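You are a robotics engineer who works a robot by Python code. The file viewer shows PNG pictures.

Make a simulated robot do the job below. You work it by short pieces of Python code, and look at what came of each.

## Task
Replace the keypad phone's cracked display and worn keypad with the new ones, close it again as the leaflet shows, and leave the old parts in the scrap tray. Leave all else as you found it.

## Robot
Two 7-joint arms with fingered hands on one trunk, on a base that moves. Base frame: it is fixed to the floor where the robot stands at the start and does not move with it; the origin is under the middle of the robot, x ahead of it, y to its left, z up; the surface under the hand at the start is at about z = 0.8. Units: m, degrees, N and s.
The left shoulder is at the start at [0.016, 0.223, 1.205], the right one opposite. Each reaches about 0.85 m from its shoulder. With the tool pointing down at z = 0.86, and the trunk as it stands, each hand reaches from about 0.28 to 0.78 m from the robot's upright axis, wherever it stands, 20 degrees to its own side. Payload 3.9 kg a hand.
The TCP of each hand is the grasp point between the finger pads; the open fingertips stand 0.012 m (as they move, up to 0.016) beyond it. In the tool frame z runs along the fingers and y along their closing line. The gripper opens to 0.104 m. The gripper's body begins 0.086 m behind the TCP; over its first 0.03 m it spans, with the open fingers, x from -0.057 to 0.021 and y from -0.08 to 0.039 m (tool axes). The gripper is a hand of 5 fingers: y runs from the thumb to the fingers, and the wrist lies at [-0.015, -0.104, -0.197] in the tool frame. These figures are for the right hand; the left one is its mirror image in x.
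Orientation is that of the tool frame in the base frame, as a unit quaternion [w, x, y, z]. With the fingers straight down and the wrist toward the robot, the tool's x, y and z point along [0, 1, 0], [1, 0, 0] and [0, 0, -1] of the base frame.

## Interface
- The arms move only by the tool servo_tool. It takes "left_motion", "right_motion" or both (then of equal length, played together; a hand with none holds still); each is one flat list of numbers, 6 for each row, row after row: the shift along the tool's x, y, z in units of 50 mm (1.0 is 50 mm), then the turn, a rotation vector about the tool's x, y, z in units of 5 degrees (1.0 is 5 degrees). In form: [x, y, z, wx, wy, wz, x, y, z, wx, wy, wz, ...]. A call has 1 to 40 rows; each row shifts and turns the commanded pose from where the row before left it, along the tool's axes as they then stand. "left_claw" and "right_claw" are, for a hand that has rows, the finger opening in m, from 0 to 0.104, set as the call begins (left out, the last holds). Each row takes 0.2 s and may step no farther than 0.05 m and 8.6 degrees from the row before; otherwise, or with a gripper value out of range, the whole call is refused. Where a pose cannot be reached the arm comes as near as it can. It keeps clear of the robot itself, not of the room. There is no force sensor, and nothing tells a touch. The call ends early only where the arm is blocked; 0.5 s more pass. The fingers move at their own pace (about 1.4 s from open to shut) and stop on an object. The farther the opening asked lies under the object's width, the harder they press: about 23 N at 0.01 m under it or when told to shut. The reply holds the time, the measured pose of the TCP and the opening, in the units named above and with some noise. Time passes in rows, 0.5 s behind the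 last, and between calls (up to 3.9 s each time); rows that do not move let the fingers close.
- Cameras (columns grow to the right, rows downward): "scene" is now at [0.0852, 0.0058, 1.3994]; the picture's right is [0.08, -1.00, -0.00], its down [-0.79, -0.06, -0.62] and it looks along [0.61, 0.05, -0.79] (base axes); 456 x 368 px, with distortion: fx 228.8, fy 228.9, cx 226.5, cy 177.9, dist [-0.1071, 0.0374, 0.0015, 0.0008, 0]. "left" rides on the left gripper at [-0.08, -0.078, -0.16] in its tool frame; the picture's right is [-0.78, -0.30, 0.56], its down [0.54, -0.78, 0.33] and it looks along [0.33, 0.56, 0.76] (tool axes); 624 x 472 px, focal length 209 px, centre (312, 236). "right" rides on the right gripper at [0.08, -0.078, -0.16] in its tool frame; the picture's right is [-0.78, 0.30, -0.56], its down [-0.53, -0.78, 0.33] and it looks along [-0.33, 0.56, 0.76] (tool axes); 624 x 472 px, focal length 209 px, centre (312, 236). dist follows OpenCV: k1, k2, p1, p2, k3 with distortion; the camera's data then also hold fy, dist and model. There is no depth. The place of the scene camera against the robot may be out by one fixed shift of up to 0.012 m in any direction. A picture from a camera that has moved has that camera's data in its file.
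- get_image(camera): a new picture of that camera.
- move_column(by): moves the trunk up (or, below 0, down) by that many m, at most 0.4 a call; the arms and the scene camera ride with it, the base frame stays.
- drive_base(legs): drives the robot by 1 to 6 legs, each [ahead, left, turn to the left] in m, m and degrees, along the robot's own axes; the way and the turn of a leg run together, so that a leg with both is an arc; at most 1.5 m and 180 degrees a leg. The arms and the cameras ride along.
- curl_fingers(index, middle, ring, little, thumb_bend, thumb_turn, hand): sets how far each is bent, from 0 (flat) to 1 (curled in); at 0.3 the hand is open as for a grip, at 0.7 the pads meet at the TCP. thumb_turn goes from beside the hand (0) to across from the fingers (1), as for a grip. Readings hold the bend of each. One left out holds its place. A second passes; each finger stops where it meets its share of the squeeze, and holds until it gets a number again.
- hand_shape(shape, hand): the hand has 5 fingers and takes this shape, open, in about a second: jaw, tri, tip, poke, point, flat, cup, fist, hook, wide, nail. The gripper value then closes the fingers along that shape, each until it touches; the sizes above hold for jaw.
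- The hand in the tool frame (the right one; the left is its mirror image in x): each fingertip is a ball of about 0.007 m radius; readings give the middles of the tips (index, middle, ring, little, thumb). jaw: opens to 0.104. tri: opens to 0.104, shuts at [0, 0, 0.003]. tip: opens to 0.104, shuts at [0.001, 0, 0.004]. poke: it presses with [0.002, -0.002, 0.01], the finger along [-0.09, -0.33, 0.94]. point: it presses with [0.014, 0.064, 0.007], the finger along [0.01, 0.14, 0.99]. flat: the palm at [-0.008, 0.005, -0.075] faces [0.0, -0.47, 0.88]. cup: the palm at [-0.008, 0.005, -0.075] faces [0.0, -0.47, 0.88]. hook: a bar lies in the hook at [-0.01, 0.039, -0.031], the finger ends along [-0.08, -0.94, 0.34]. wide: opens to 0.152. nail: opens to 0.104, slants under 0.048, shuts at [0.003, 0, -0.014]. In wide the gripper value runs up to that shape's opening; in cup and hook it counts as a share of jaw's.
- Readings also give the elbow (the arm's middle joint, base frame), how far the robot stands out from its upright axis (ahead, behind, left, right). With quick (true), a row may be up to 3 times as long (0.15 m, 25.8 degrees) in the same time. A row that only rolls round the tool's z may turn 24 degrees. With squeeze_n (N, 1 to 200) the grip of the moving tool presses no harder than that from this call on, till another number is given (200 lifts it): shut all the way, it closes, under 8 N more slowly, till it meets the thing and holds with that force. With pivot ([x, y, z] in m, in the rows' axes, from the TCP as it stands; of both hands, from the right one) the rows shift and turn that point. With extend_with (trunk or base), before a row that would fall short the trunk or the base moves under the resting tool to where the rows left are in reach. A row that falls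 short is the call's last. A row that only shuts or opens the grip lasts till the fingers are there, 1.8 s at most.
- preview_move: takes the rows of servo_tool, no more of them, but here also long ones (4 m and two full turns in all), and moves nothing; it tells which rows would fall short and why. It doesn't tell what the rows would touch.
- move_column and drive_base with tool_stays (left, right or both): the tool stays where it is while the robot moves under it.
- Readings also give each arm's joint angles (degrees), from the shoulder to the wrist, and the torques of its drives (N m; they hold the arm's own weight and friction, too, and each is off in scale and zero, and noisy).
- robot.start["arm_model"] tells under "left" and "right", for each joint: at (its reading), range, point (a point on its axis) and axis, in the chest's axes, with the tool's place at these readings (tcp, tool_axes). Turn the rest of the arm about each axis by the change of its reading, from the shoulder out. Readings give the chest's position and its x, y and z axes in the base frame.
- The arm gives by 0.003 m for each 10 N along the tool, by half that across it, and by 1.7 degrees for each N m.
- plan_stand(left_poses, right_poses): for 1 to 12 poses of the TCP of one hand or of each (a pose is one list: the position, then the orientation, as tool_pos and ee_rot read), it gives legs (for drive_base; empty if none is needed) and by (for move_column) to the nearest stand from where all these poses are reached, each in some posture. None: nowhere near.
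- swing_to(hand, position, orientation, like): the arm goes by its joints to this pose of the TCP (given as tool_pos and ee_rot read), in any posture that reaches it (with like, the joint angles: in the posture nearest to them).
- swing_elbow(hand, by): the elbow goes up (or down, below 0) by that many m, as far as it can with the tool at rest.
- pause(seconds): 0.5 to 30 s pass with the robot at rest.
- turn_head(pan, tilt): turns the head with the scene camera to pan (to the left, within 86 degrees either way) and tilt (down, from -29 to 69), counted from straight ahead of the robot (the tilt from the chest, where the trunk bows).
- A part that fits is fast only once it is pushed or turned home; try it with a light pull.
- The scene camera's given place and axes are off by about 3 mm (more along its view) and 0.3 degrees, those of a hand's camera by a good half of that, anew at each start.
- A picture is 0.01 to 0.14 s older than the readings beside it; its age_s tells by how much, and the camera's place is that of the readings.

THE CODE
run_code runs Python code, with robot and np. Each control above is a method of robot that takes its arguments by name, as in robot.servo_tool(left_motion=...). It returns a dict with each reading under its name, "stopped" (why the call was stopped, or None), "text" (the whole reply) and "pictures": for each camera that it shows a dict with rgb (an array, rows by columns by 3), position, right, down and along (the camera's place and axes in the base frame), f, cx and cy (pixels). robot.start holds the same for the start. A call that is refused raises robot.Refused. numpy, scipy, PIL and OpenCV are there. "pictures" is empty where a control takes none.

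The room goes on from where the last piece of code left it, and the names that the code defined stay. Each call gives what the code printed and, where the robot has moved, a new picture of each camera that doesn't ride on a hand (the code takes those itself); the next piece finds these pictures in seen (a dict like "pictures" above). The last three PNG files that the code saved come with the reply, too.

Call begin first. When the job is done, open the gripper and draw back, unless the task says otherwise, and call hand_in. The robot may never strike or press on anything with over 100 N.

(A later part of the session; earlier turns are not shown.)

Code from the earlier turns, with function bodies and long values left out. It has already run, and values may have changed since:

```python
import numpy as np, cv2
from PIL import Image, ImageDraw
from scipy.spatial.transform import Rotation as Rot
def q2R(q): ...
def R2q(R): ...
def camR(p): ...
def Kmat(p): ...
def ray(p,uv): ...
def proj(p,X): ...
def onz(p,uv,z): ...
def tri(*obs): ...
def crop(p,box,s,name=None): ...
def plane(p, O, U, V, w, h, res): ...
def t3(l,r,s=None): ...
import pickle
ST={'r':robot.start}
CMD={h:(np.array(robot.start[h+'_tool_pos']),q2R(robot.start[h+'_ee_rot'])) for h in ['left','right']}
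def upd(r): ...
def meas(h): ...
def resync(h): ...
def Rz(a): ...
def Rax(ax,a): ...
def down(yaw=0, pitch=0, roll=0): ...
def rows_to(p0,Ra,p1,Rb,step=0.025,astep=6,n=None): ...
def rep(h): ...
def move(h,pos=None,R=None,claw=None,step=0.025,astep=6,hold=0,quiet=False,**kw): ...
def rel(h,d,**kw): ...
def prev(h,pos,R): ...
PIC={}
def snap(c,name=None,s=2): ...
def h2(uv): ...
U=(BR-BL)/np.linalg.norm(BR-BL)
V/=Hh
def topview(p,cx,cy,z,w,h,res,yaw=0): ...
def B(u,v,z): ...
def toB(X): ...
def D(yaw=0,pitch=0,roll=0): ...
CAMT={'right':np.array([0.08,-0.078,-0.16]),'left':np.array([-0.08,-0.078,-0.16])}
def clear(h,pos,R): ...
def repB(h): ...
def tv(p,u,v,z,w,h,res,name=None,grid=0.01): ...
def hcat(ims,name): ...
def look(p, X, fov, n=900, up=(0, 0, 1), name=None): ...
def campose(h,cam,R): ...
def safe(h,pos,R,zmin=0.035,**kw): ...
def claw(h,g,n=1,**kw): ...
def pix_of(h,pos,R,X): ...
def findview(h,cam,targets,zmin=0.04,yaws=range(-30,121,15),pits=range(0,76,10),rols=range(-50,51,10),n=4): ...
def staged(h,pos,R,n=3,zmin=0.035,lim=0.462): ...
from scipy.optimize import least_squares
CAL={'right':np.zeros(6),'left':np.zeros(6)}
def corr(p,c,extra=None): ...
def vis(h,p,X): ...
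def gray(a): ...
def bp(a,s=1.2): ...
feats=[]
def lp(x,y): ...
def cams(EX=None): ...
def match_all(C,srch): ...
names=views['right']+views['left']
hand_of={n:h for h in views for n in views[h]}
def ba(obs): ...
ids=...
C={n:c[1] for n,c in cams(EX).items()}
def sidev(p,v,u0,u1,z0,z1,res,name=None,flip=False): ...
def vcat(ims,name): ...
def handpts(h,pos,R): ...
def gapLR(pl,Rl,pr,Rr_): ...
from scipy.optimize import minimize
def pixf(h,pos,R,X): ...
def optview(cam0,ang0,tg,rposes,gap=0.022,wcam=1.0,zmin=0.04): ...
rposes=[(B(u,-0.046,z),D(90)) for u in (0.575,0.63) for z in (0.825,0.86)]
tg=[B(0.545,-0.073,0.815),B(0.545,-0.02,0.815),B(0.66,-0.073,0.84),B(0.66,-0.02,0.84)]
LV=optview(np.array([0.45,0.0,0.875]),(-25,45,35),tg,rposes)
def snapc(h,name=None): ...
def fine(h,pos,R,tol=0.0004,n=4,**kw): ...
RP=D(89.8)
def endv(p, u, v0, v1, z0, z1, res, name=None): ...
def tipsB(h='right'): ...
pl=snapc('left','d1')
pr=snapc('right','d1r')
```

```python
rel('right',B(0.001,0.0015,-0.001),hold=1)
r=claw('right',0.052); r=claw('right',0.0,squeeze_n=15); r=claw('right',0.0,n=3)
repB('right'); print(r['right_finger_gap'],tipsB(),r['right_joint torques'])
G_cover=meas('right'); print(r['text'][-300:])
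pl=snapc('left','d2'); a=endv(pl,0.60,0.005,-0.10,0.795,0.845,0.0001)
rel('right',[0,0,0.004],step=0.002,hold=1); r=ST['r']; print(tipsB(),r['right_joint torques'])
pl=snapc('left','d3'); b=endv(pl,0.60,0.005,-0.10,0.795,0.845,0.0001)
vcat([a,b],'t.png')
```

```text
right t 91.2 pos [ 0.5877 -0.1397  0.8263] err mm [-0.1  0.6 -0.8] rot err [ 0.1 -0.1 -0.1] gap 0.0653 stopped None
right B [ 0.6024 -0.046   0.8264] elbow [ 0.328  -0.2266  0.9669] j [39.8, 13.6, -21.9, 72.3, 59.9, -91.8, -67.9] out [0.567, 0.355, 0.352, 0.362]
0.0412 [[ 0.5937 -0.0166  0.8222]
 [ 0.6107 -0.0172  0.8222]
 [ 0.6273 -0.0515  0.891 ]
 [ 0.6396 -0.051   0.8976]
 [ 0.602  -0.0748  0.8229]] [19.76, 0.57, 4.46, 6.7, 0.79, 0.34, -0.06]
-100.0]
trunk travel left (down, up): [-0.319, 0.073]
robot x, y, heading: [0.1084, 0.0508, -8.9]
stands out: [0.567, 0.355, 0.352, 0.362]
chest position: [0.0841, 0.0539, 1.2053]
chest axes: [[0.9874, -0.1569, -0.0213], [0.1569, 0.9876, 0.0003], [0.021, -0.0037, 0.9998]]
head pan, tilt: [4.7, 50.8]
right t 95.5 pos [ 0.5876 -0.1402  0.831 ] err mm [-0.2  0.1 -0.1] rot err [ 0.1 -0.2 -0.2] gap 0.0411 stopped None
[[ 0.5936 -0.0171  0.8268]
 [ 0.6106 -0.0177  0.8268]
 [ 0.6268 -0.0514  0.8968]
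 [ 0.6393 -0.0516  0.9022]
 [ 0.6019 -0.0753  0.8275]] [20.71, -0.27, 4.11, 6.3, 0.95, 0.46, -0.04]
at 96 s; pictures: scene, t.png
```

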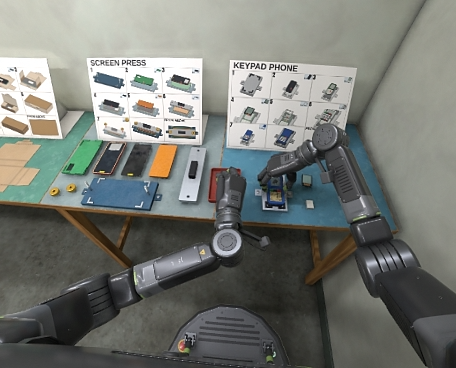

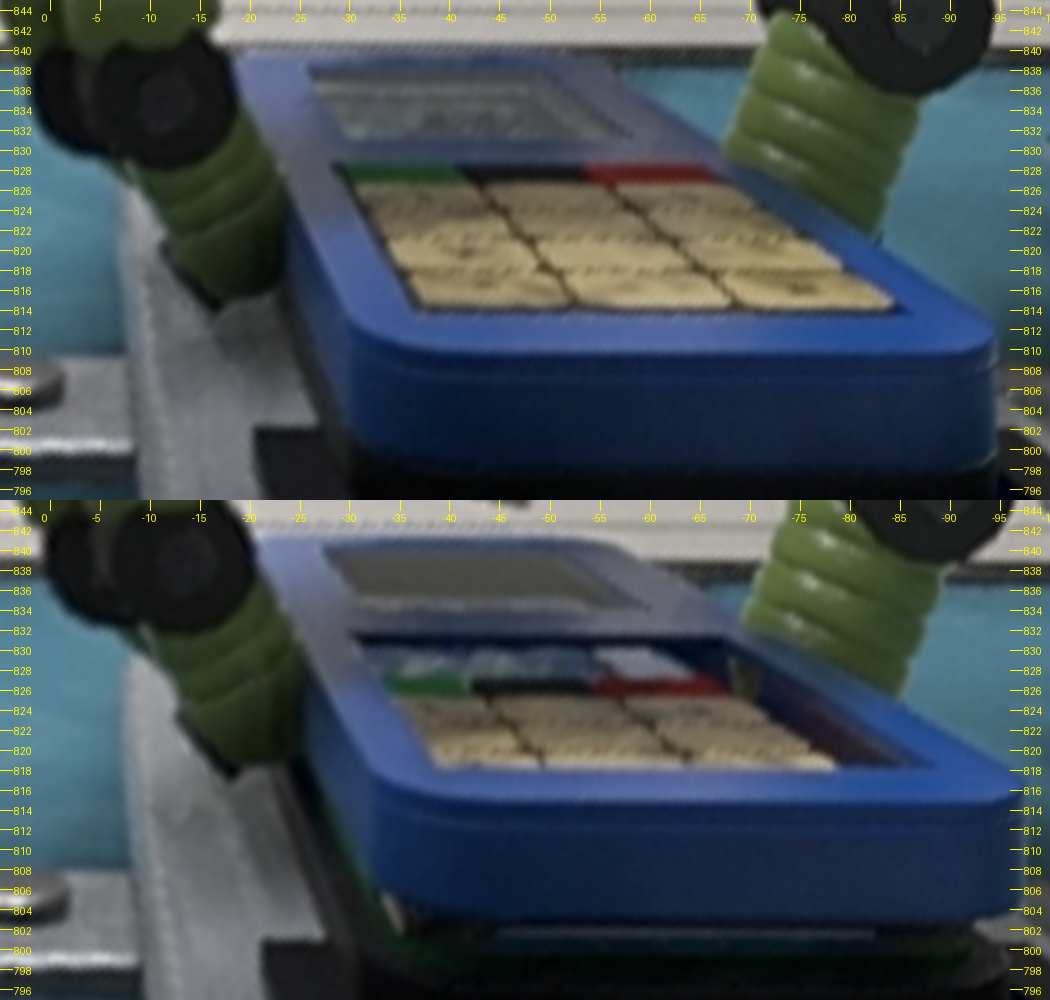

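```python
rel('right',[0,0,0.012],step=0.003)
rel('right',[0,0,0.03],step=0.008)
pl=snapc('left','d4'); pr=snapc('right','d4r')
vcat([look(pl,B(0.60,-0.046,0.845),(0.14,0.09),1100),look(pr,B(0.602,-0.046,0.85),(0.16,0.11),1100)],'t.png')
```

```text
right t 96.7 pos [ 0.5871 -0.1388  0.8438] err mm [-0.7  1.5  0.7] rot err [ 0.1 -0.1 -0.2] gap 0.0411 stopped None
right t 98.0 pos [ 0.5859 -0.1393  0.8732] err mm [-1.9  1.   0.1] rot err [ 0.1 -0.1 -0.1] gap 0.0411 stopped None
at 98 s; pictures: scene, t.png
```

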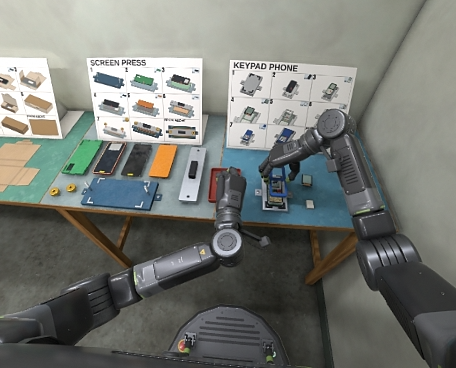

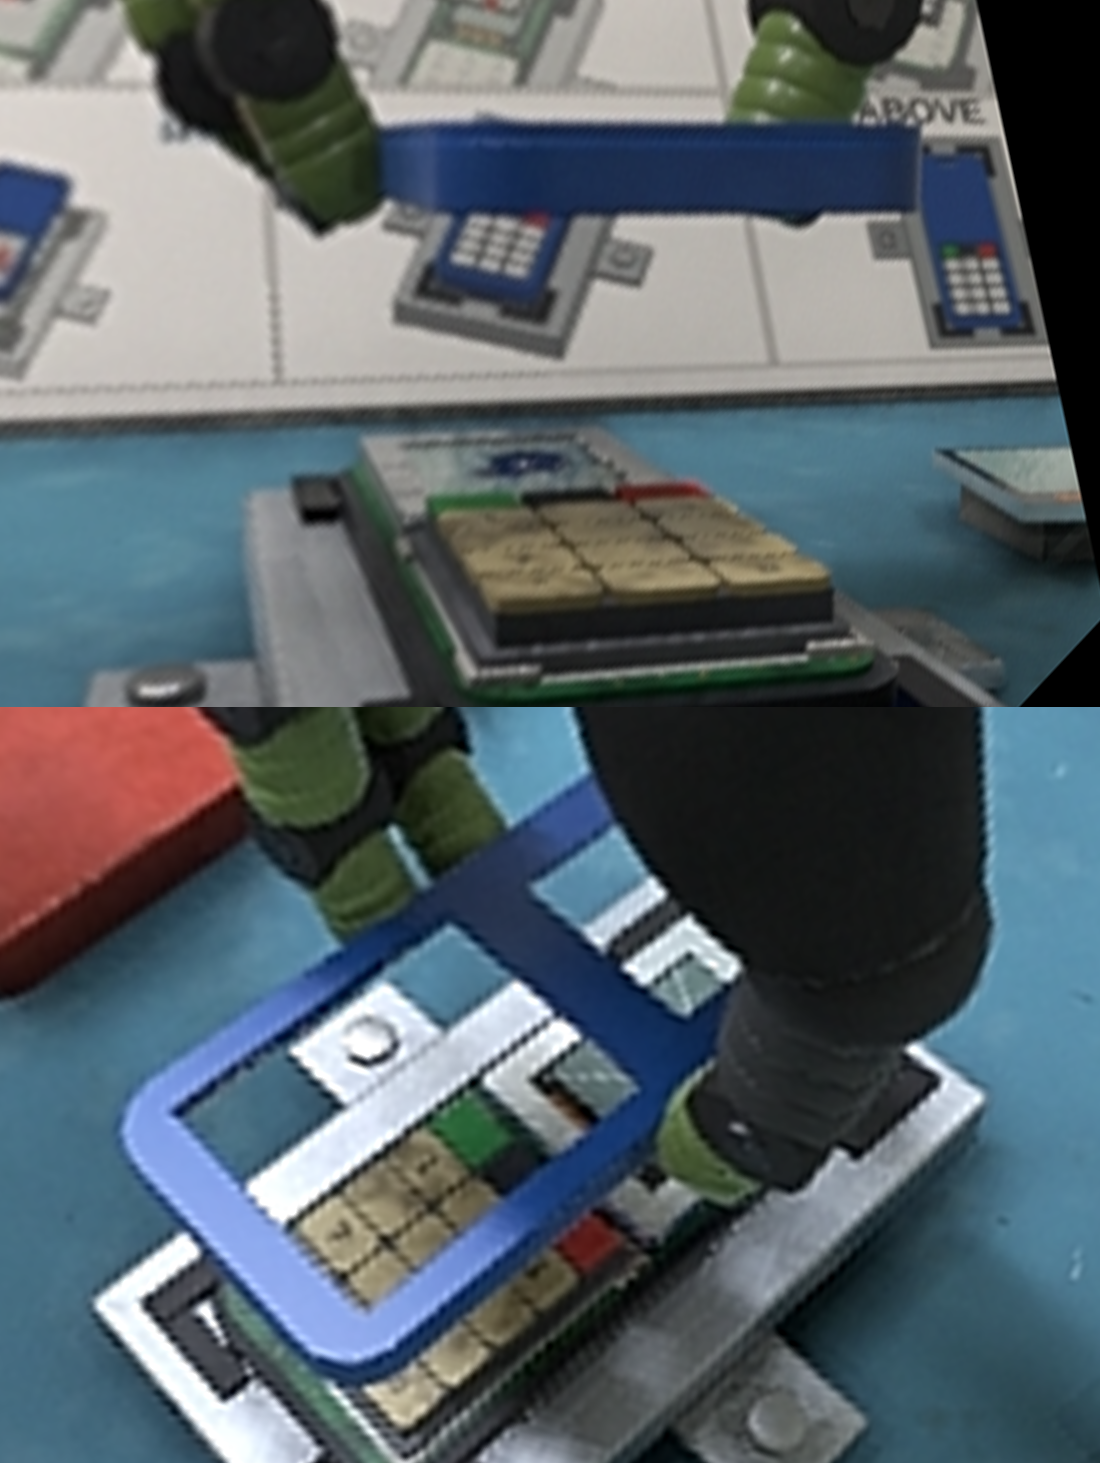

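```python
def staged(h,pos,R,n=3,zmin=0.035,lim=0.45,step=0.02):
    p0,Ra=CMD[h]; rv=Rot.from_matrix(Ra.T@R).as_rotvec()
    for s in np.arange(1,n+1)/n:
        safe(h,p0+(np.array(pos)-p0)*s,Ra@Rot.from_rotvec(rv*s).as_matrix(),zmin=zmin,quiet=True,step=step)
        so=ST['r']['stands out'][3]
        if h=='right' and so>lim:
            upd(robot.swing_elbow(hand='right',by=-0.03)); print('elbow',so,'->',ST['r']['stands out'][3])
            assert ST['r']['stands out'][3]<0.48
    rep(h); repB(h); return True
RC=D(55)
staged('right',B(0.585,-0.25,0.872),RC,5,step=0.012)
move('right',B(0.585,-0.25,0.825),RC,step=0.01); repB('right')
pr=snapc('right','d5r'); crop(pr,(150,150,450,400),4,'t.png')
```

```text
elbow 0.463 -> 0.463
right t 105.5 pos [ 0.5378 -0.3369  0.8718] err mm [-0.9  1.5 -0.2] rot err [ 0.1 -0.4  0.1] gap 0.0409 stopped None
right B [ 0.5839 -0.2486  0.8718] elbow [ 0.2684 -0.2766  0.9434] j [27.9, 21.0, 11.2, 88.4, 49.5, -100.2, -55.7] out [0.55, 0.356, 0.352, 0.463]
right t 107.0 pos [ 0.5373 -0.3377  0.8256] err mm [-1.4  0.7  0.6] rot err [ 0.1 -0.1  0.1] gap 0.0409 stopped None
right B [ 0.5835 -0.2495  0.8256] elbow [ 0.2547 -0.2732  0.9288] j [24.8, 20.3, 10.4, 84.0, 48.8, -94.1, -60.1] out [0.55, 0.356, 0.352, 0.465]
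at 107 s; pictures: scene, t.png
```

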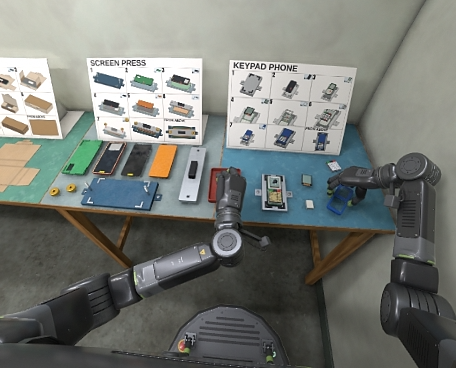

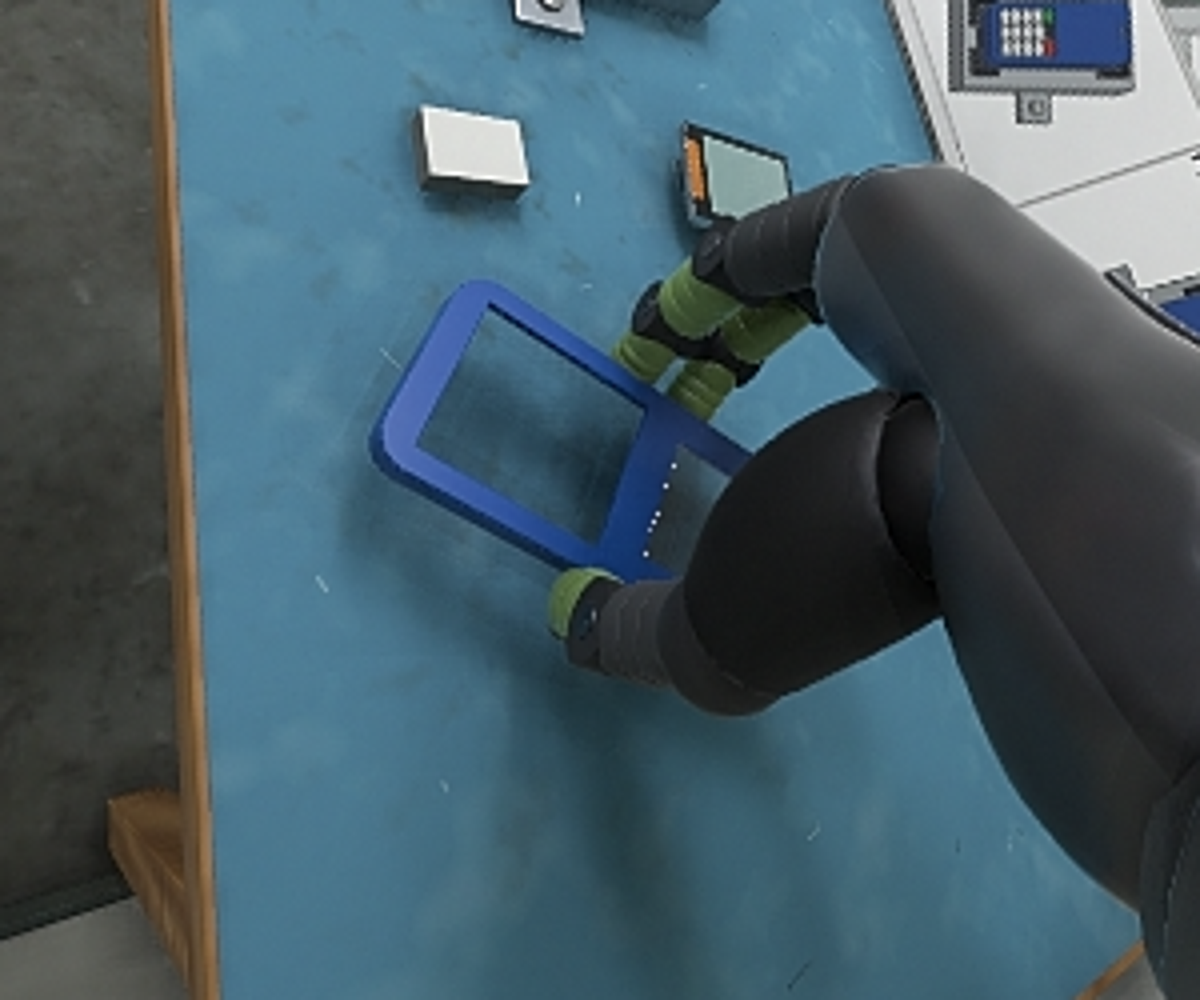

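```python
def tq(h='right'): return np.array(ST['r'][h+'_joint torques'])
rel('right',[0,0,-0.010],step=0.004); print(tq())
for i in range(3):
    rel('right',[0,0,-0.0015],quiet=True); print(toB(meas('right')[0]),tipsB()[[0,1,4],2],tq())
r=claw('right',0.046,squeeze_n=5); print(r['right_finger_gap'])
r=claw('right',0.060); print(r['right_finger_gap'])
rel('right',[0,0,0.05],step=0.01)
pr=snapc('right','d6r'); crop(pr,(150,150,450,400),4,'t.png')
```

```text
right t 108.0 pos [ 0.5385 -0.3371  0.8146] err mm [-0.2  1.3 -0.4] rot err [ 0.1 -0.1  0.1] gap 0.0408 stopped None
[15.66  3.08  2.73  6.97  0.83  0.64 -0.05]
[ 0.5836 -0.2487  0.813 ] [0.8086 0.8088 0.8094] [15.96  3.35  2.64  6.63  0.84  0.62 -0.05]
[ 0.5832 -0.2477  0.8118] [0.8074 0.8076 0.8082] [15.87  3.11  3.15  7.32  0.91  0.65 -0.07]
[ 0.5834 -0.2478  0.8116] [0.8076 0.8074 0.8086] [15.49  3.35  1.9   6.26  0.59  0.69 -0.03]
0.0462
0.0636
right t 112.6 pos [ 0.5375 -0.3367  0.8608] err mm [-1.2  1.7  0.3] rot err [ 0.  -0.3  0.1] gap 0.0597 stopped None
at 113 s; pictures: scene, t.png
```

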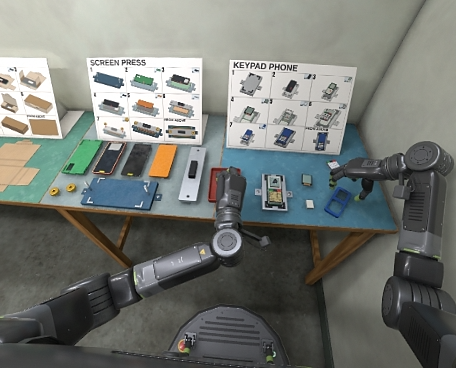

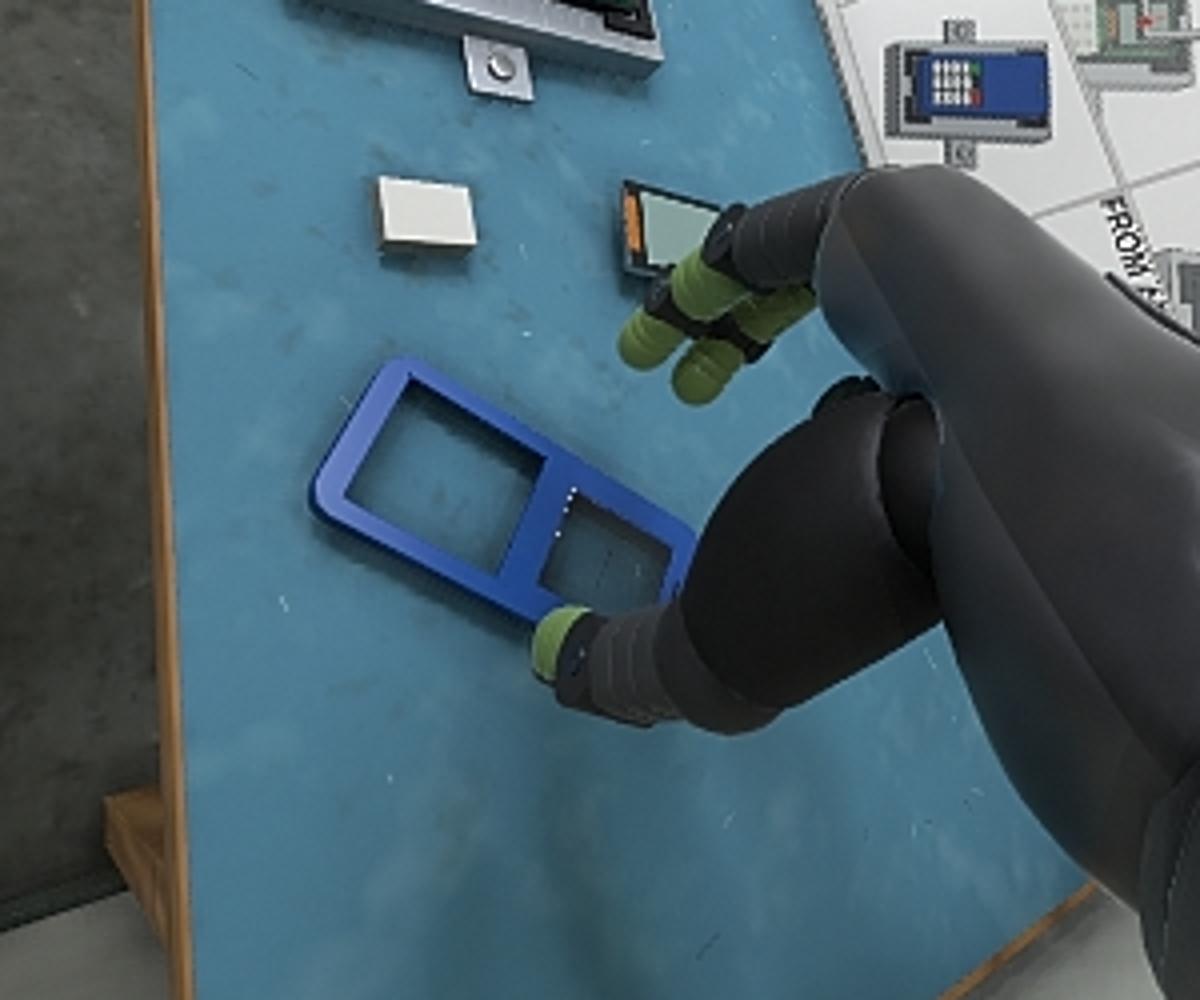

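```python
STAT=[i for i in ids if feats[i][5] in('leaf','bench') and not(feats[i][5]=='bench' and abs(feats[i][0][2]-0.7997)>0.001)]
REF={n:(hand_of[n],C[n]) for n in names}
def refs_for(X,Uv,Vv,hs,res):
    cand=[]; cs=np.array([X+a*hs*Uv+b*hs*Vv for a in(-1,1) for b in(-1,1)])
    for n,(h,p) in REF.items():
        if vis(h,p,cs):
            uv=proj(p,np.array([X,X+Uv*0.001,X+Vv*0.001])); s=np.linalg.svd(uv[1:]-uv[0])[1]
            cand.append((s[1]*(1 if h=='right' else 0.5),n))
    cand.sort(reverse=True); return [c[1] for c in cand]
# leaflet plane from the fitted points
Lp=np.array([feats[i][0] for i in ids if feats[i][5]=='leaf']); Lc=Lp.mean(0); Ln=np.linalg.svd(Lp-Lc)[2][2]; print((Lp-Lc)@Ln*1000,toB(Ln),toB(Lc))
U2=np.cross(Ln,[0,0,1]); U2*=np.sign(U2@U)/np.linalg.norm(U2); V2=np.cross(Ln,U2); V2*=np.sign(V2@V)
SF=[]
def addf(X,Uv,Vv,hs,res,kind):
    rf=refs_for(X,Uv,Vv,hs,res)
    if rf: SF.append((X,Uv,Vv,hs,res,kind,rf[0]))
for x,y in [(670,230),(1100,230),(255,520),(680,530),(1110,520),(250,790),(670,780),(1110,800),(430,400),(850,400),(1270,400),(430,680),(850,120),(1020,660),(250,230),(60,670),(600,860),(750,720),(470,900),(890,900)]:
    X=lp(x,y); X=X-Ln*((X-Lc)@Ln); addf(X,U2,V2,0.018,0.0006,'leaf')
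for u,v in [(0.605,-0.165),(0.598,-0.187),(0.546,-0.108),(0.575,-0.118),(0.63,-0.115),(0.66,-0.113),(0.70,-0.053),(0.72,-0.12),(0.69,-0.09),(0.53,0.02),(0.69,0.02),(0.56,0.02),(0.64,0.02),(0.521,-0.06),(0.521,-0.03),(0.522,-0.10),(0.525,-0.15),(0.69,-0.02),(0.74,-0.06),(0.74,0.0),(0.70,-0.16),(0.69,-0.2),(0.74,-0.17)]:
    addf(B(u,v,0.7997),B(0,-1,0),B(-1,0,0),0.012,0.0005,'bench')
def register(h,p,verbose=True,extra=None):
    e=np.zeros(6); q=p
    for srch in (0.005,0.002):
        Xs=[];uvs=[];ws=[]
        for X,Uv,Vv,hs,res,kind,ref in SF:
            cs=np.array([X+a*hs*Uv+b*hs*Vv for a in(-1,1) for b in(-1,1)])
            if not vis(h,q,cs): continue
            uv=proj(q,np.array([X,X+Uv*0.001,X+Vv*0.001])); s=np.linalg.svd(uv[1:]-uv[0])[1]
            if s[1]*res*1000<0.12: continue
            m=int(round(srch/res)); k=int(round(hs/res)); N=k+m
            def rect(c): return bp(plane(c,X-(Uv+Vv)*N*res,Uv,Vv,(2*N+1)*res,(2*N+1)*res,res))
            rp=REF[ref][1] if isinstance(ref,str) else ref
            cc=cv2.matchTemplate(rect(q),rect(rp)[m:-m,m:-m],cv2.TM_CCOEFF_NORMED); _,mx,_,(a,b)=cv2.minMaxLoc(cc)
            if mx<0.62 or a in(0,2*m) or b in (0,2*m): continue
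            da=0.5*(cc[b,a-1]-cc[b,a+1])/(cc[b,a-1]-2*cc[b,a]+cc[b,a+1]); db=0.5*(cc[b-1,a]-cc[b+1,a])/(cc[b-1,a]-2*cc[b,a]+cc[b+1,a])
            Xs.append(X); uvs.append(proj(q,X+Uv*(a+da-m)*res+Vv*(b+db-m)*res))
        if len(Xs)<3:
            print('register: too few',len(Xs)); return q
        Xs=np.array(Xs); uvs=np.array(uvs)
        def f(e):
            r=(proj(corr(p,e),Xs)-uvs).ravel()/0.2
            return np.r_[np.sign(r)*np.sqrt(4*np.log1p(r*r/4)+1e-12),e/np.array([0.0006]*3+[0.003]*3)]
        def f0(e): return np.r_[(proj(corr(p,e),Xs)-uvs).ravel()/0.5,e/np.array([0.0006]*3+[0.003]*3)]
        e=least_squares(f0,e,x_scale=1e-3,loss='soft_l1').x
        e=least_squares(f,e,x_scale=1e-3).x; q=corr(p,e)
    rr=np.linalg.norm(proj(q,Xs)-uvs,axis=1)
    if verbose: print('reg',h,'n',len(Xs),'med px %.2f'%np.median(rr),'shift mm',np.round(toB(q['position']-p['position'])*1000,1),'rot',np.round(np.degrees(e[3:]),2))
    return q
def snapr(h,name=None):
    p=register(h,snapc(h))
    if name: PIC[name]=p; pickle.dump(p,open('lib/'+name+'.pkl','wb'))
    return p
for n in ['d0','d1','d2','d3','d4']: register('left',PIC[n])
claw('right',0.005,squeeze_n=15)
staged('right',B(0.60,-0.20,0.89),D(40),1)
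staged('right',B(0.68,-0.125,0.862),D(0,10),2); e1=snapr('right','e1')
tv(e1,0.603,-0.0467,0.825,0.07,0.13,0.0001,'t.png',grid=0.005)
```

```text
[-0.1072  0.1339 -0.046  -0.0257 -0.2842  0.2115  0.1177] [ 0.8654 -0.0075 -0.5011] [ 0.837  -0.0012  0.8855]
reg left n 8 med px 0.12 shift mm [-0.6  0.4 -0.5] rot [ 0.03  0.08 -0.12]
reg left n 6 med px 0.15 shift mm [-0.5  0.3 -0.5] rot [ 0.01  0.07 -0.11]
reg left n 5 med px 0.15 shift mm [-0.3  0.2 -0.6] rot [ 0.01  0.06 -0.11]
reg left n 6 med px 0.16 shift mm [0.3 0.4 0.2] rot [-0.01 -0.05 -0.13]
reg left n 11 med px 0.12 shift mm [0.3 0.8 0.4] rot [-0.03  0.04 -0.25]
right t 115.6 pos [ 0.561  -0.2904  0.8885] err mm [-0.3  1.  -1.5] rot err [ 0.   0.  -0.2] gap 0.0045 stopped None
right B [ 0.5995 -0.1991  0.8885] elbow [ 0.2724 -0.2404  0.9274] j [27.6, 14.6, 7.7, 97.2, 37.7, -97.1, -36.8] out [0.559, 0.356, 0.352, 0.394]
right t 118.7 pos [ 0.6511 -0.2284  0.8627] err mm [-1.   1.4  0.7] rot err [-0.2  0.1  0. ] gap 0.0045 stopped None
right B [ 0.6788 -0.1237  0.8627] elbow [ 0.2729 -0.2243  0.9267] j [27.6, 12.8, -16.7, 94.1, 5.9, -70.7, 18.2] out [0.626, 0.356, 0.352, 0.356]
reg right n 14 med px 0.17 shift mm [ 0.3 -0.3 -1.6] rot [-0.06  0.07 -0.08]
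at 119 s; pictures: scene, t.png
```

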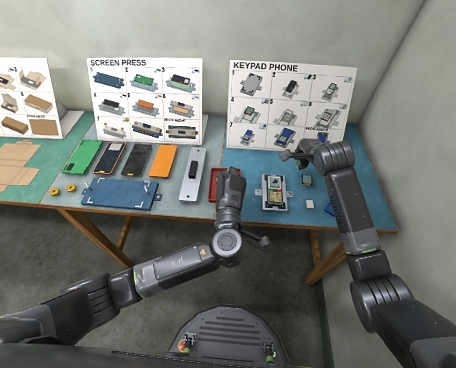

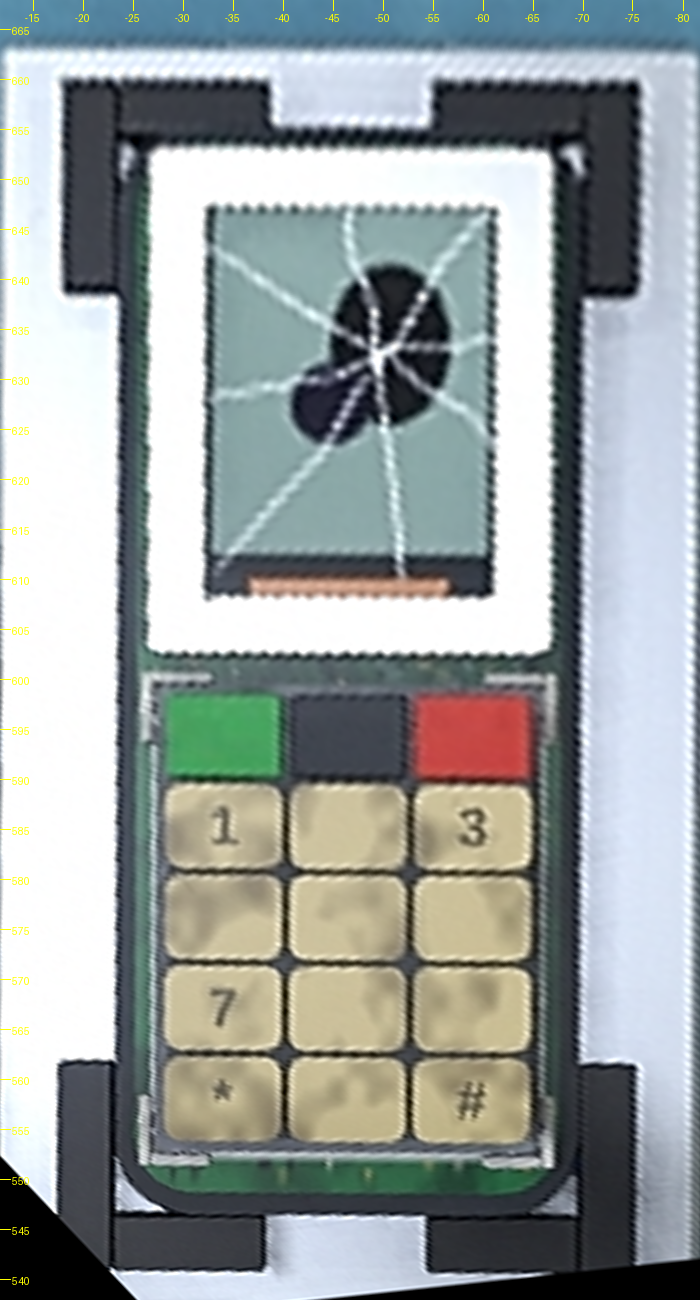

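```python
staged('right',B(0.68,-0.10,0.90),D(40,15,-10),2)
R=D(95,35,-42); pos=campose('right',B(0.545,-0.15,0.872),R)
print('gap to left',gapLR(*CMD['left'],pos,R))
staged('right',pos+[0,0,0.025],R,3); e2=snapr('right','e2')
staged('right',pos,R,1); e3=snapr('right','e3')
look(e3,B(0.598,-0.055,0.82),(0.12,0.06),1500,name='t.png')
vcat([sidev(e3,-0.067,0.545,0.66,0.81,0.835,0.00008),sidev(e2,-0.067,0.545,0.66,0.81,0.835,0.00008)],'t2.png')
```

```text
right t 121.2 pos [ 0.6549 -0.2038  0.8998] err mm [-1.1  1.3 -0.2] rot err [-0.4 -0.3 -0.2] gap 0.0045 stopped None
right B [ 0.6787 -0.0988  0.8998] elbow [ 0.2879 -0.2886  0.9572] j [32.7, 25.0, -22.8, 94.4, 40.2, -60.7, -17.9] out [0.621, 0.356, 0.352, 0.43]
gap to left 0.07614081347461699
right t 125.5 pos [ 0.6872 -0.1437  0.8892] err mm [-0.8  0.2  1. ] rot err [ 0.  -0.3 -0.1] gap 0.0045 stopped None
right B [ 0.7012 -0.0344  0.8892] elbow [ 0.2937 -0.2572  0.9508] j [33.0, 19.3, -18.8, 68.3, 102.6, -54.1, -112.2] out [0.624, 0.356, 0.352, 0.394]
reg right n 3 med px 0.19 shift mm [-0.7 -0.5 -0.4] rot [ 0.16 -0.05 -0.15]
right t 126.4 pos [ 0.6873 -0.1432  0.8635] err mm [-0.7  0.7  0.3] rot err [ 0.1 -0.1 -0.3] gap 0.0045 stopped None
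right B [ 0.7012 -0.0339  0.8635] elbow [ 0.294  -0.2497  0.948 ] j [32.5, 17.5, -18.0, 63.9, 103.6, -55.0, -117.2] out [0.624, 0.356, 0.352, 0.384]
register: too few 1
at 126 s; pictures: scene, t.png, t2.png
```

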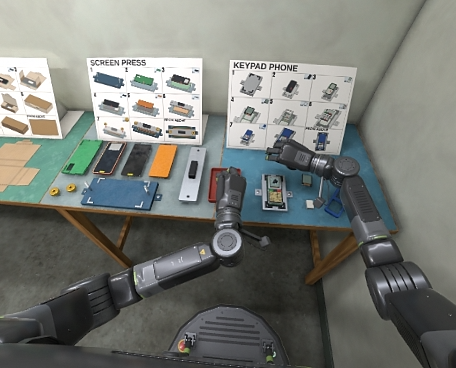

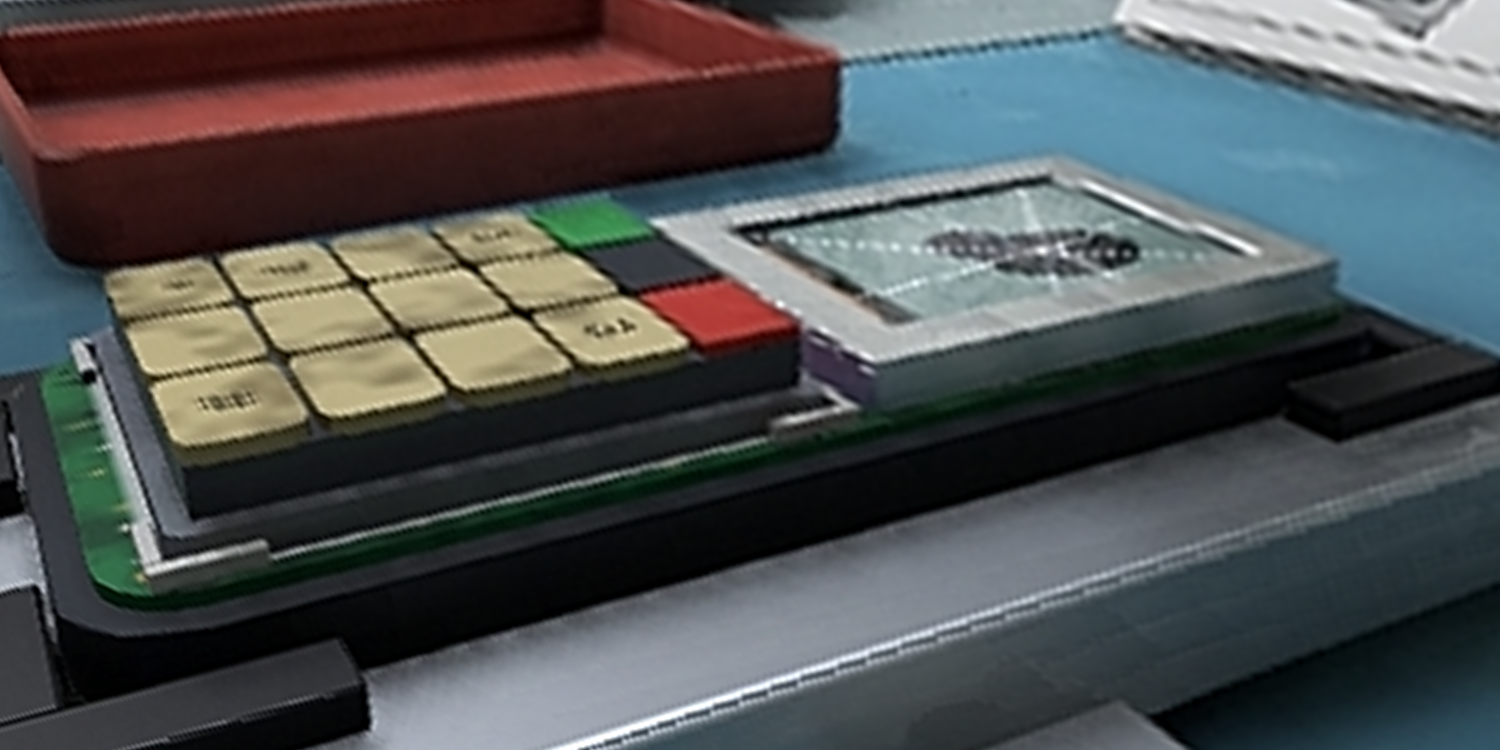

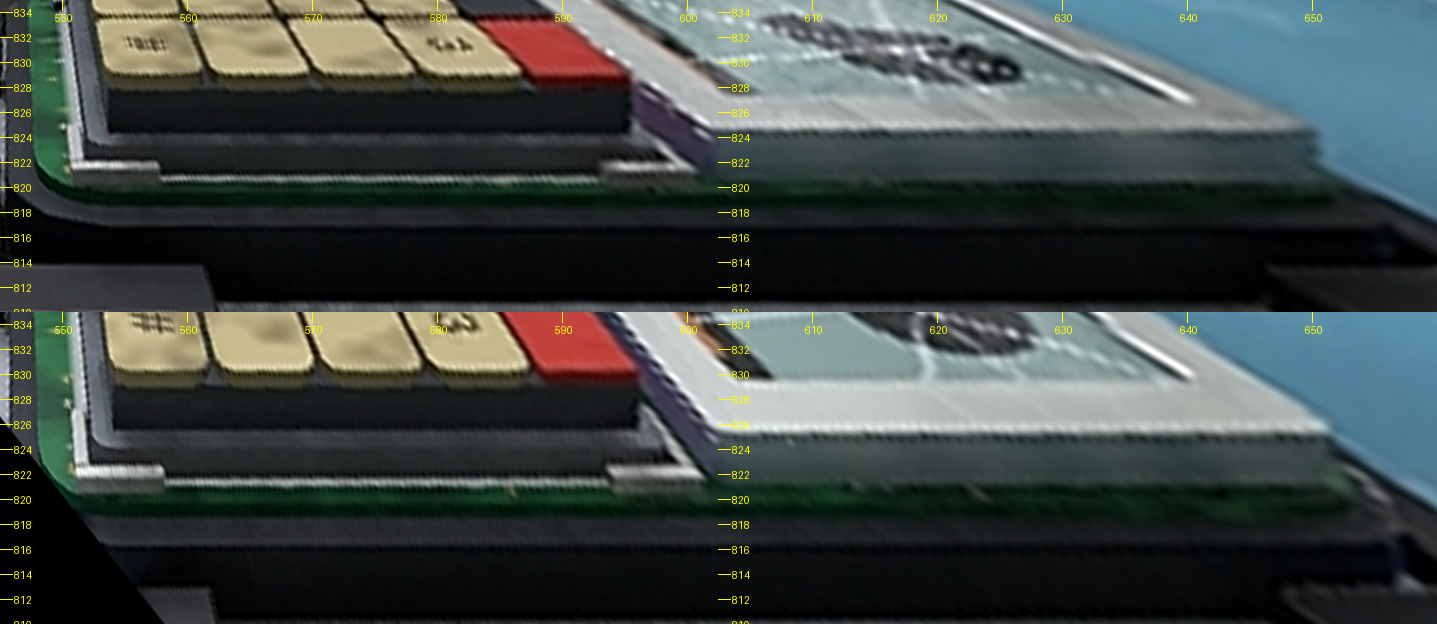

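```python
hcat([tv(C['c7'],0.60,0.10,0.815,0.14,0.18,0.00025),tv(C['c1'],0.60,0.10,0.815,0.14,0.18,0.00025)],'t2.png')
staged('right',CMD['right'][0]+[0,0,0.04],CMD['right'][1],1)
staged('right',B(0.60,-0.05,0.89),RP,3)
claw('right',0.052)
def approach(h,pos,R,above=0.012,**kw):
    move(h,np.array(pos)+[0,0,above],R,step=0.012,quiet=True); 
    p,_=meas(h); e=np.array(pos)+[0,0,above]-p; print('offset',toB(e)*1000)
    move(h,CMD[h][0]+[e[0],e[1],-above*0.6],step=0.004,quiet=True,hold=1)
    p,_=meas(h); e=np.array(pos)-p; print('offset',toB(e)*1000)
    move(h,CMD[h][0]+e*[0.7,0.7,1],step=0.003,quiet=True,hold=1)
    p,Rm=meas(h); print('at',toB(p),'off',np.round(toB(p-pos)*1000,1),'rot err',np.round(toB(np.degrees(Rot.from_matrix(Rm@R.T).as_rotvec())),2),tq(h))
approach('right',B(0.576,-0.0465,0.8322),RP)
print(tipsB()[[0,1,4]])
pl=snapr('left','f1'); endv(pl,0.572,0.005,-0.10,0.805,0.85,0.0001,'t.png')
```

```text
right t 127.2 pos [ 0.686  -0.1432  0.9026] err mm [-2.   0.7 -0.6] rot err [-0.1 -0.1 -0.2] gap 0.0045 stopped None
right B [ 0.7    -0.0341  0.9026] elbow [ 0.295  -0.2637  0.9506] j [33.3, 20.0, -18.8, 70.9, 101.0, -53.9, -108.6] out [0.623, 0.356, 0.352, 0.398]
elbow 0.456 -> 0.416
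right t 131.1 pos [ 0.5834 -0.143   0.8884] err mm [-1.4  0.2 -1.6] rot err [-0.   0.  -0.1] gap 0.0045 stopped None
right B [ 0.5986 -0.05    0.8884] elbow [ 0.3472 -0.2699  1.0014] j [47.0, 22.0, -32.4, 78.7, 72.5, -90.8, -57.9] out [0.567, 0.356, 0.352, 0.413]
offset [ 1.3701 -0.1209  0.9   ]
offset [ 0.4919 -0.9687 -4.4   ]
at [ 0.5767 -0.0473  0.8327] off [ 0.7 -0.8  0.5] rot err [0.11 0.01 0.14] [18.38  1.17  6.24  6.44  0.79  0.71 -0.06]
[[ 0.5674 -0.0156  0.8288]
 [ 0.5854 -0.0146  0.8291]
 [ 0.5767 -0.0811  0.8297]]
reg left n 7 med px 0.17 shift mm [0.3 0.7 0.4] rot [-0.01  0.   -0.17]
at 135 s; pictures: scene, t2.png, t.png
```

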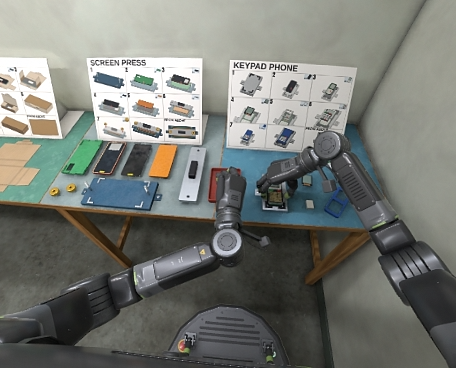

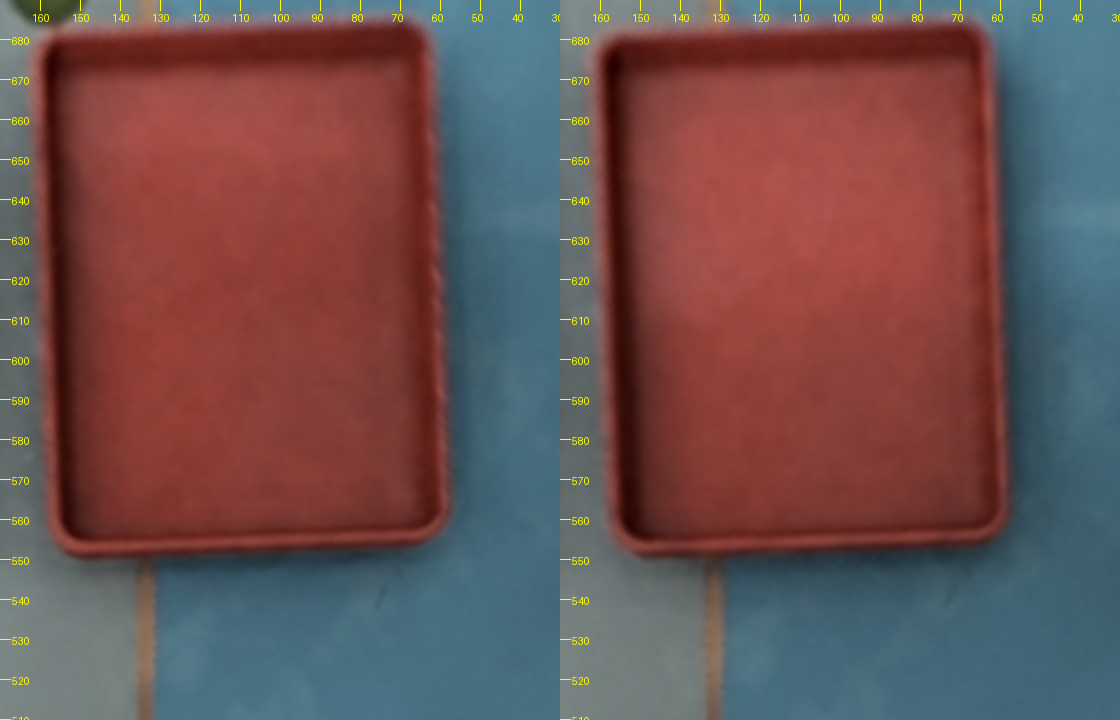

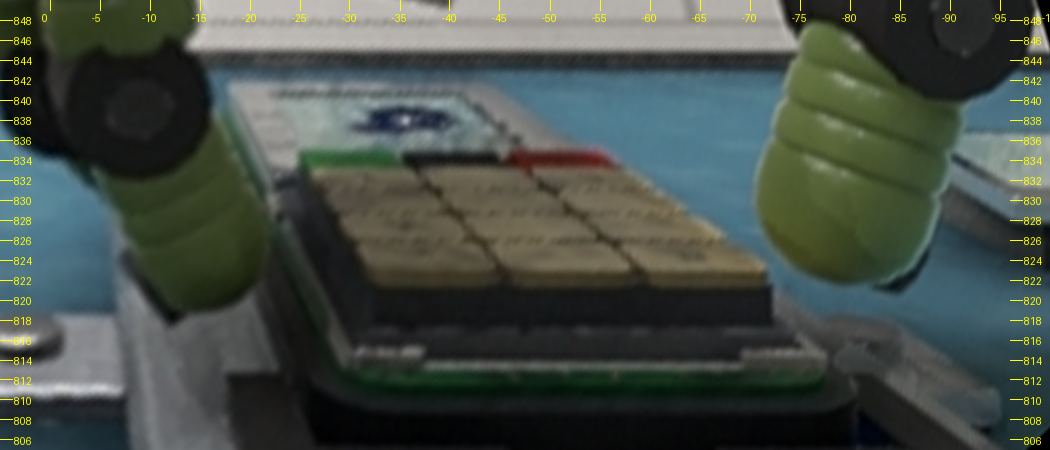

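```python
rel('right',B(0,0.0005,-0.0007),quiet=True)
r=claw('right',0.0,squeeze_n=8); r=claw('right',0.0,n=2)
print(r['right_finger_gap'],toB(meas('right')[0]),tipsB()[[0,1,4]],tq())
pl=snapr('left','f2'); a=endv(pl,0.572,0.005,-0.10,0.805,0.85,0.0001)
rel('right',[0,0,0.008],step=0.002); print(ST['r']['right_finger_gap'],tipsB()[[0,1,4]],tq())
pl=snapr('left','f3'); b=endv(pl,0.572,0.005,-0.10,0.805,0.85,0.0001)
vcat([a,b],'t.png')
```

```text
0.0326 [ 0.5752 -0.0464  0.8316] [[ 0.5656 -0.0235  0.827 ]
 [ 0.5852 -0.0222  0.8277]
 [ 0.5755 -0.0698  0.8281]] [17.42  1.95  5.61  5.25  0.31 -0.18 -0.05]
reg left n 6 med px 0.16 shift mm [0.4 0.3 0.3] rot [-0.03 -0.05 -0.1 ]
right t 139.1 pos [ 0.5631 -0.1355  0.8394] err mm [-0.2  1.1 -0.5] rot err [ 0.1 -0.   0.1] gap 0.0321 stopped None
0.0321 [[ 0.5682 -0.0239  0.8347]
 [ 0.5851 -0.0227  0.8354]
 [ 0.5777 -0.0691  0.8359]] [19.73  1.31  6.54  6.16  0.94  0.44  0.03]
reg left n 6 med px 0.15 shift mm [0.4 0.3 0.2] rot [-0.04 -0.05 -0.12]
at 139 s; pictures: scene, t.png
```

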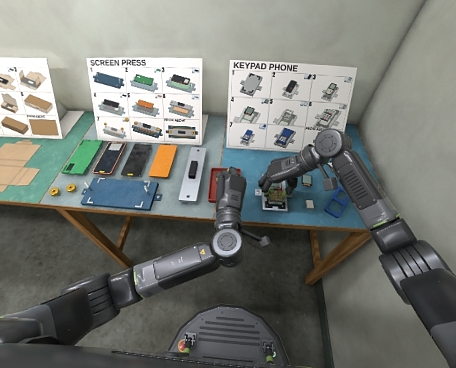

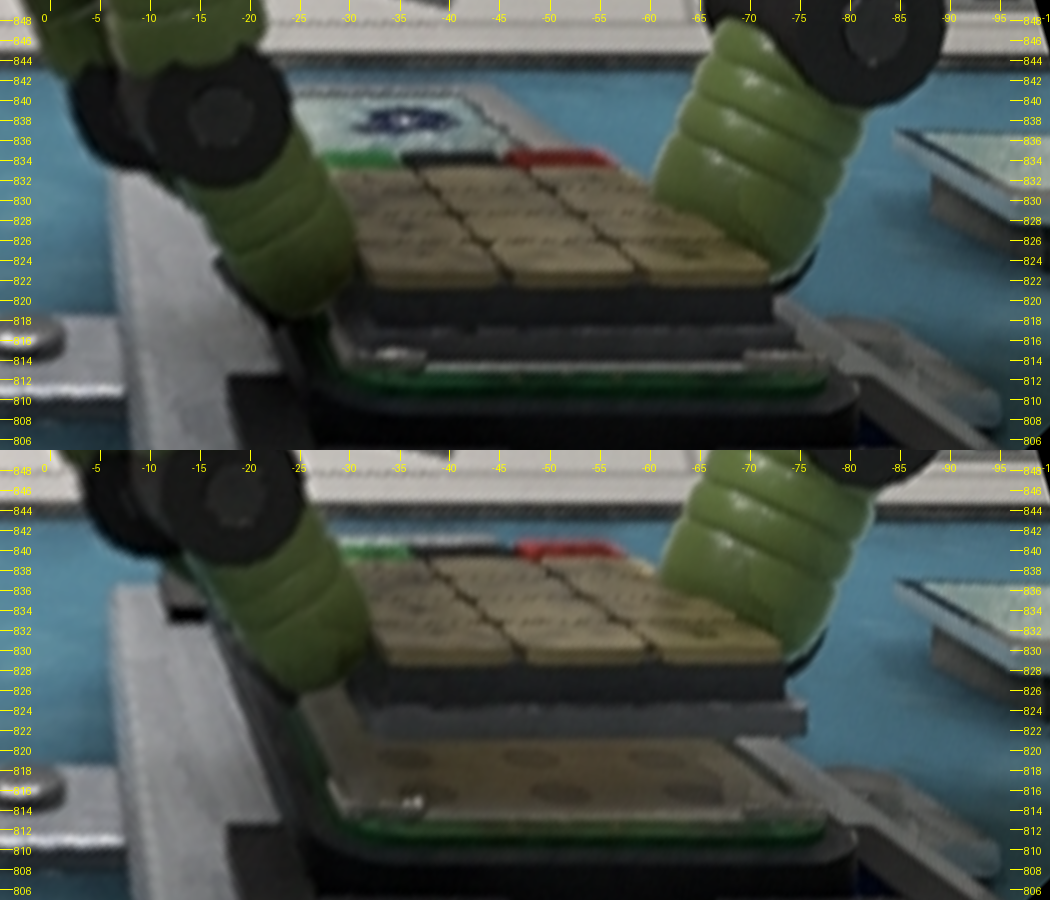

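```python
rel('right',[0,0,0.035],step=0.008)
LVc=(CMD['left'][0].copy(),CMD['left'][1].copy())
LAWAY=LVc[0]+B(-0.03,0.16,0.06)
rel('left',[0,0,0.02]); staged('left',LAWAY,LVc[1],1)
print('gap',gapLR(*CMD['left'],B(0.588,0.109,0.87),RP))
staged('right',B(0.588,0.109,0.87),RP,2,step=0.015)
move('right',B(0.588,0.109,0.825),RP,step=0.01)
pr=snapc('right'); crop(pr,(150,150,450,400),4,'t.png')
```

```text
right t 140.5 pos [ 0.5638 -0.1355  0.8746] err mm [ 0.5  1.1 -0.3] rot err [ 0.1 -0.  -0.1] gap 0.0314 stopped None
left t 141.1 pos [0.596  0.0077 0.8918] err mm [-1.1 -0.4  0.1] rot err [-0.2  0.1 -0.3] gap 0.0026 stopped None
left t 144.0 pos [0.5934 0.1708 0.9305] err mm [ 0.9 -0.  -1.2] rot err [-0.4 -0.  -0.2] gap 0.0026 stopped None
left B [0.5594 0.2615 0.9305] elbow [0.1856 0.5034 0.9626] j [15.1, 43.2, -53.7, 125.5, -50.0, -66.5, 57.3] out [0.545, 0.356, 0.512, 0.42]
gap 0.05982184317478026
right t 147.8 pos [0.5981 0.0172 0.8689] err mm [ 0.3  1.5 -1.1] rot err [-0.1  0.1  0. ] gap 0.0311 stopped None
right B [0.588  0.1106 0.8689] elbow [ 0.3676 -0.1732  0.993 ] j [49.1, 5.0, -41.5, 72.4, 62.1, -82.4, -48.4] out [0.557, 0.356, 0.513, 0.312]
right t 149.2 pos [0.5972 0.016  0.8242] err mm [-0.6  0.3 -0.8] rot err [0. 0. 0.] gap 0.0311 stopped None
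at 149 s; pictures: scene, t.png
```

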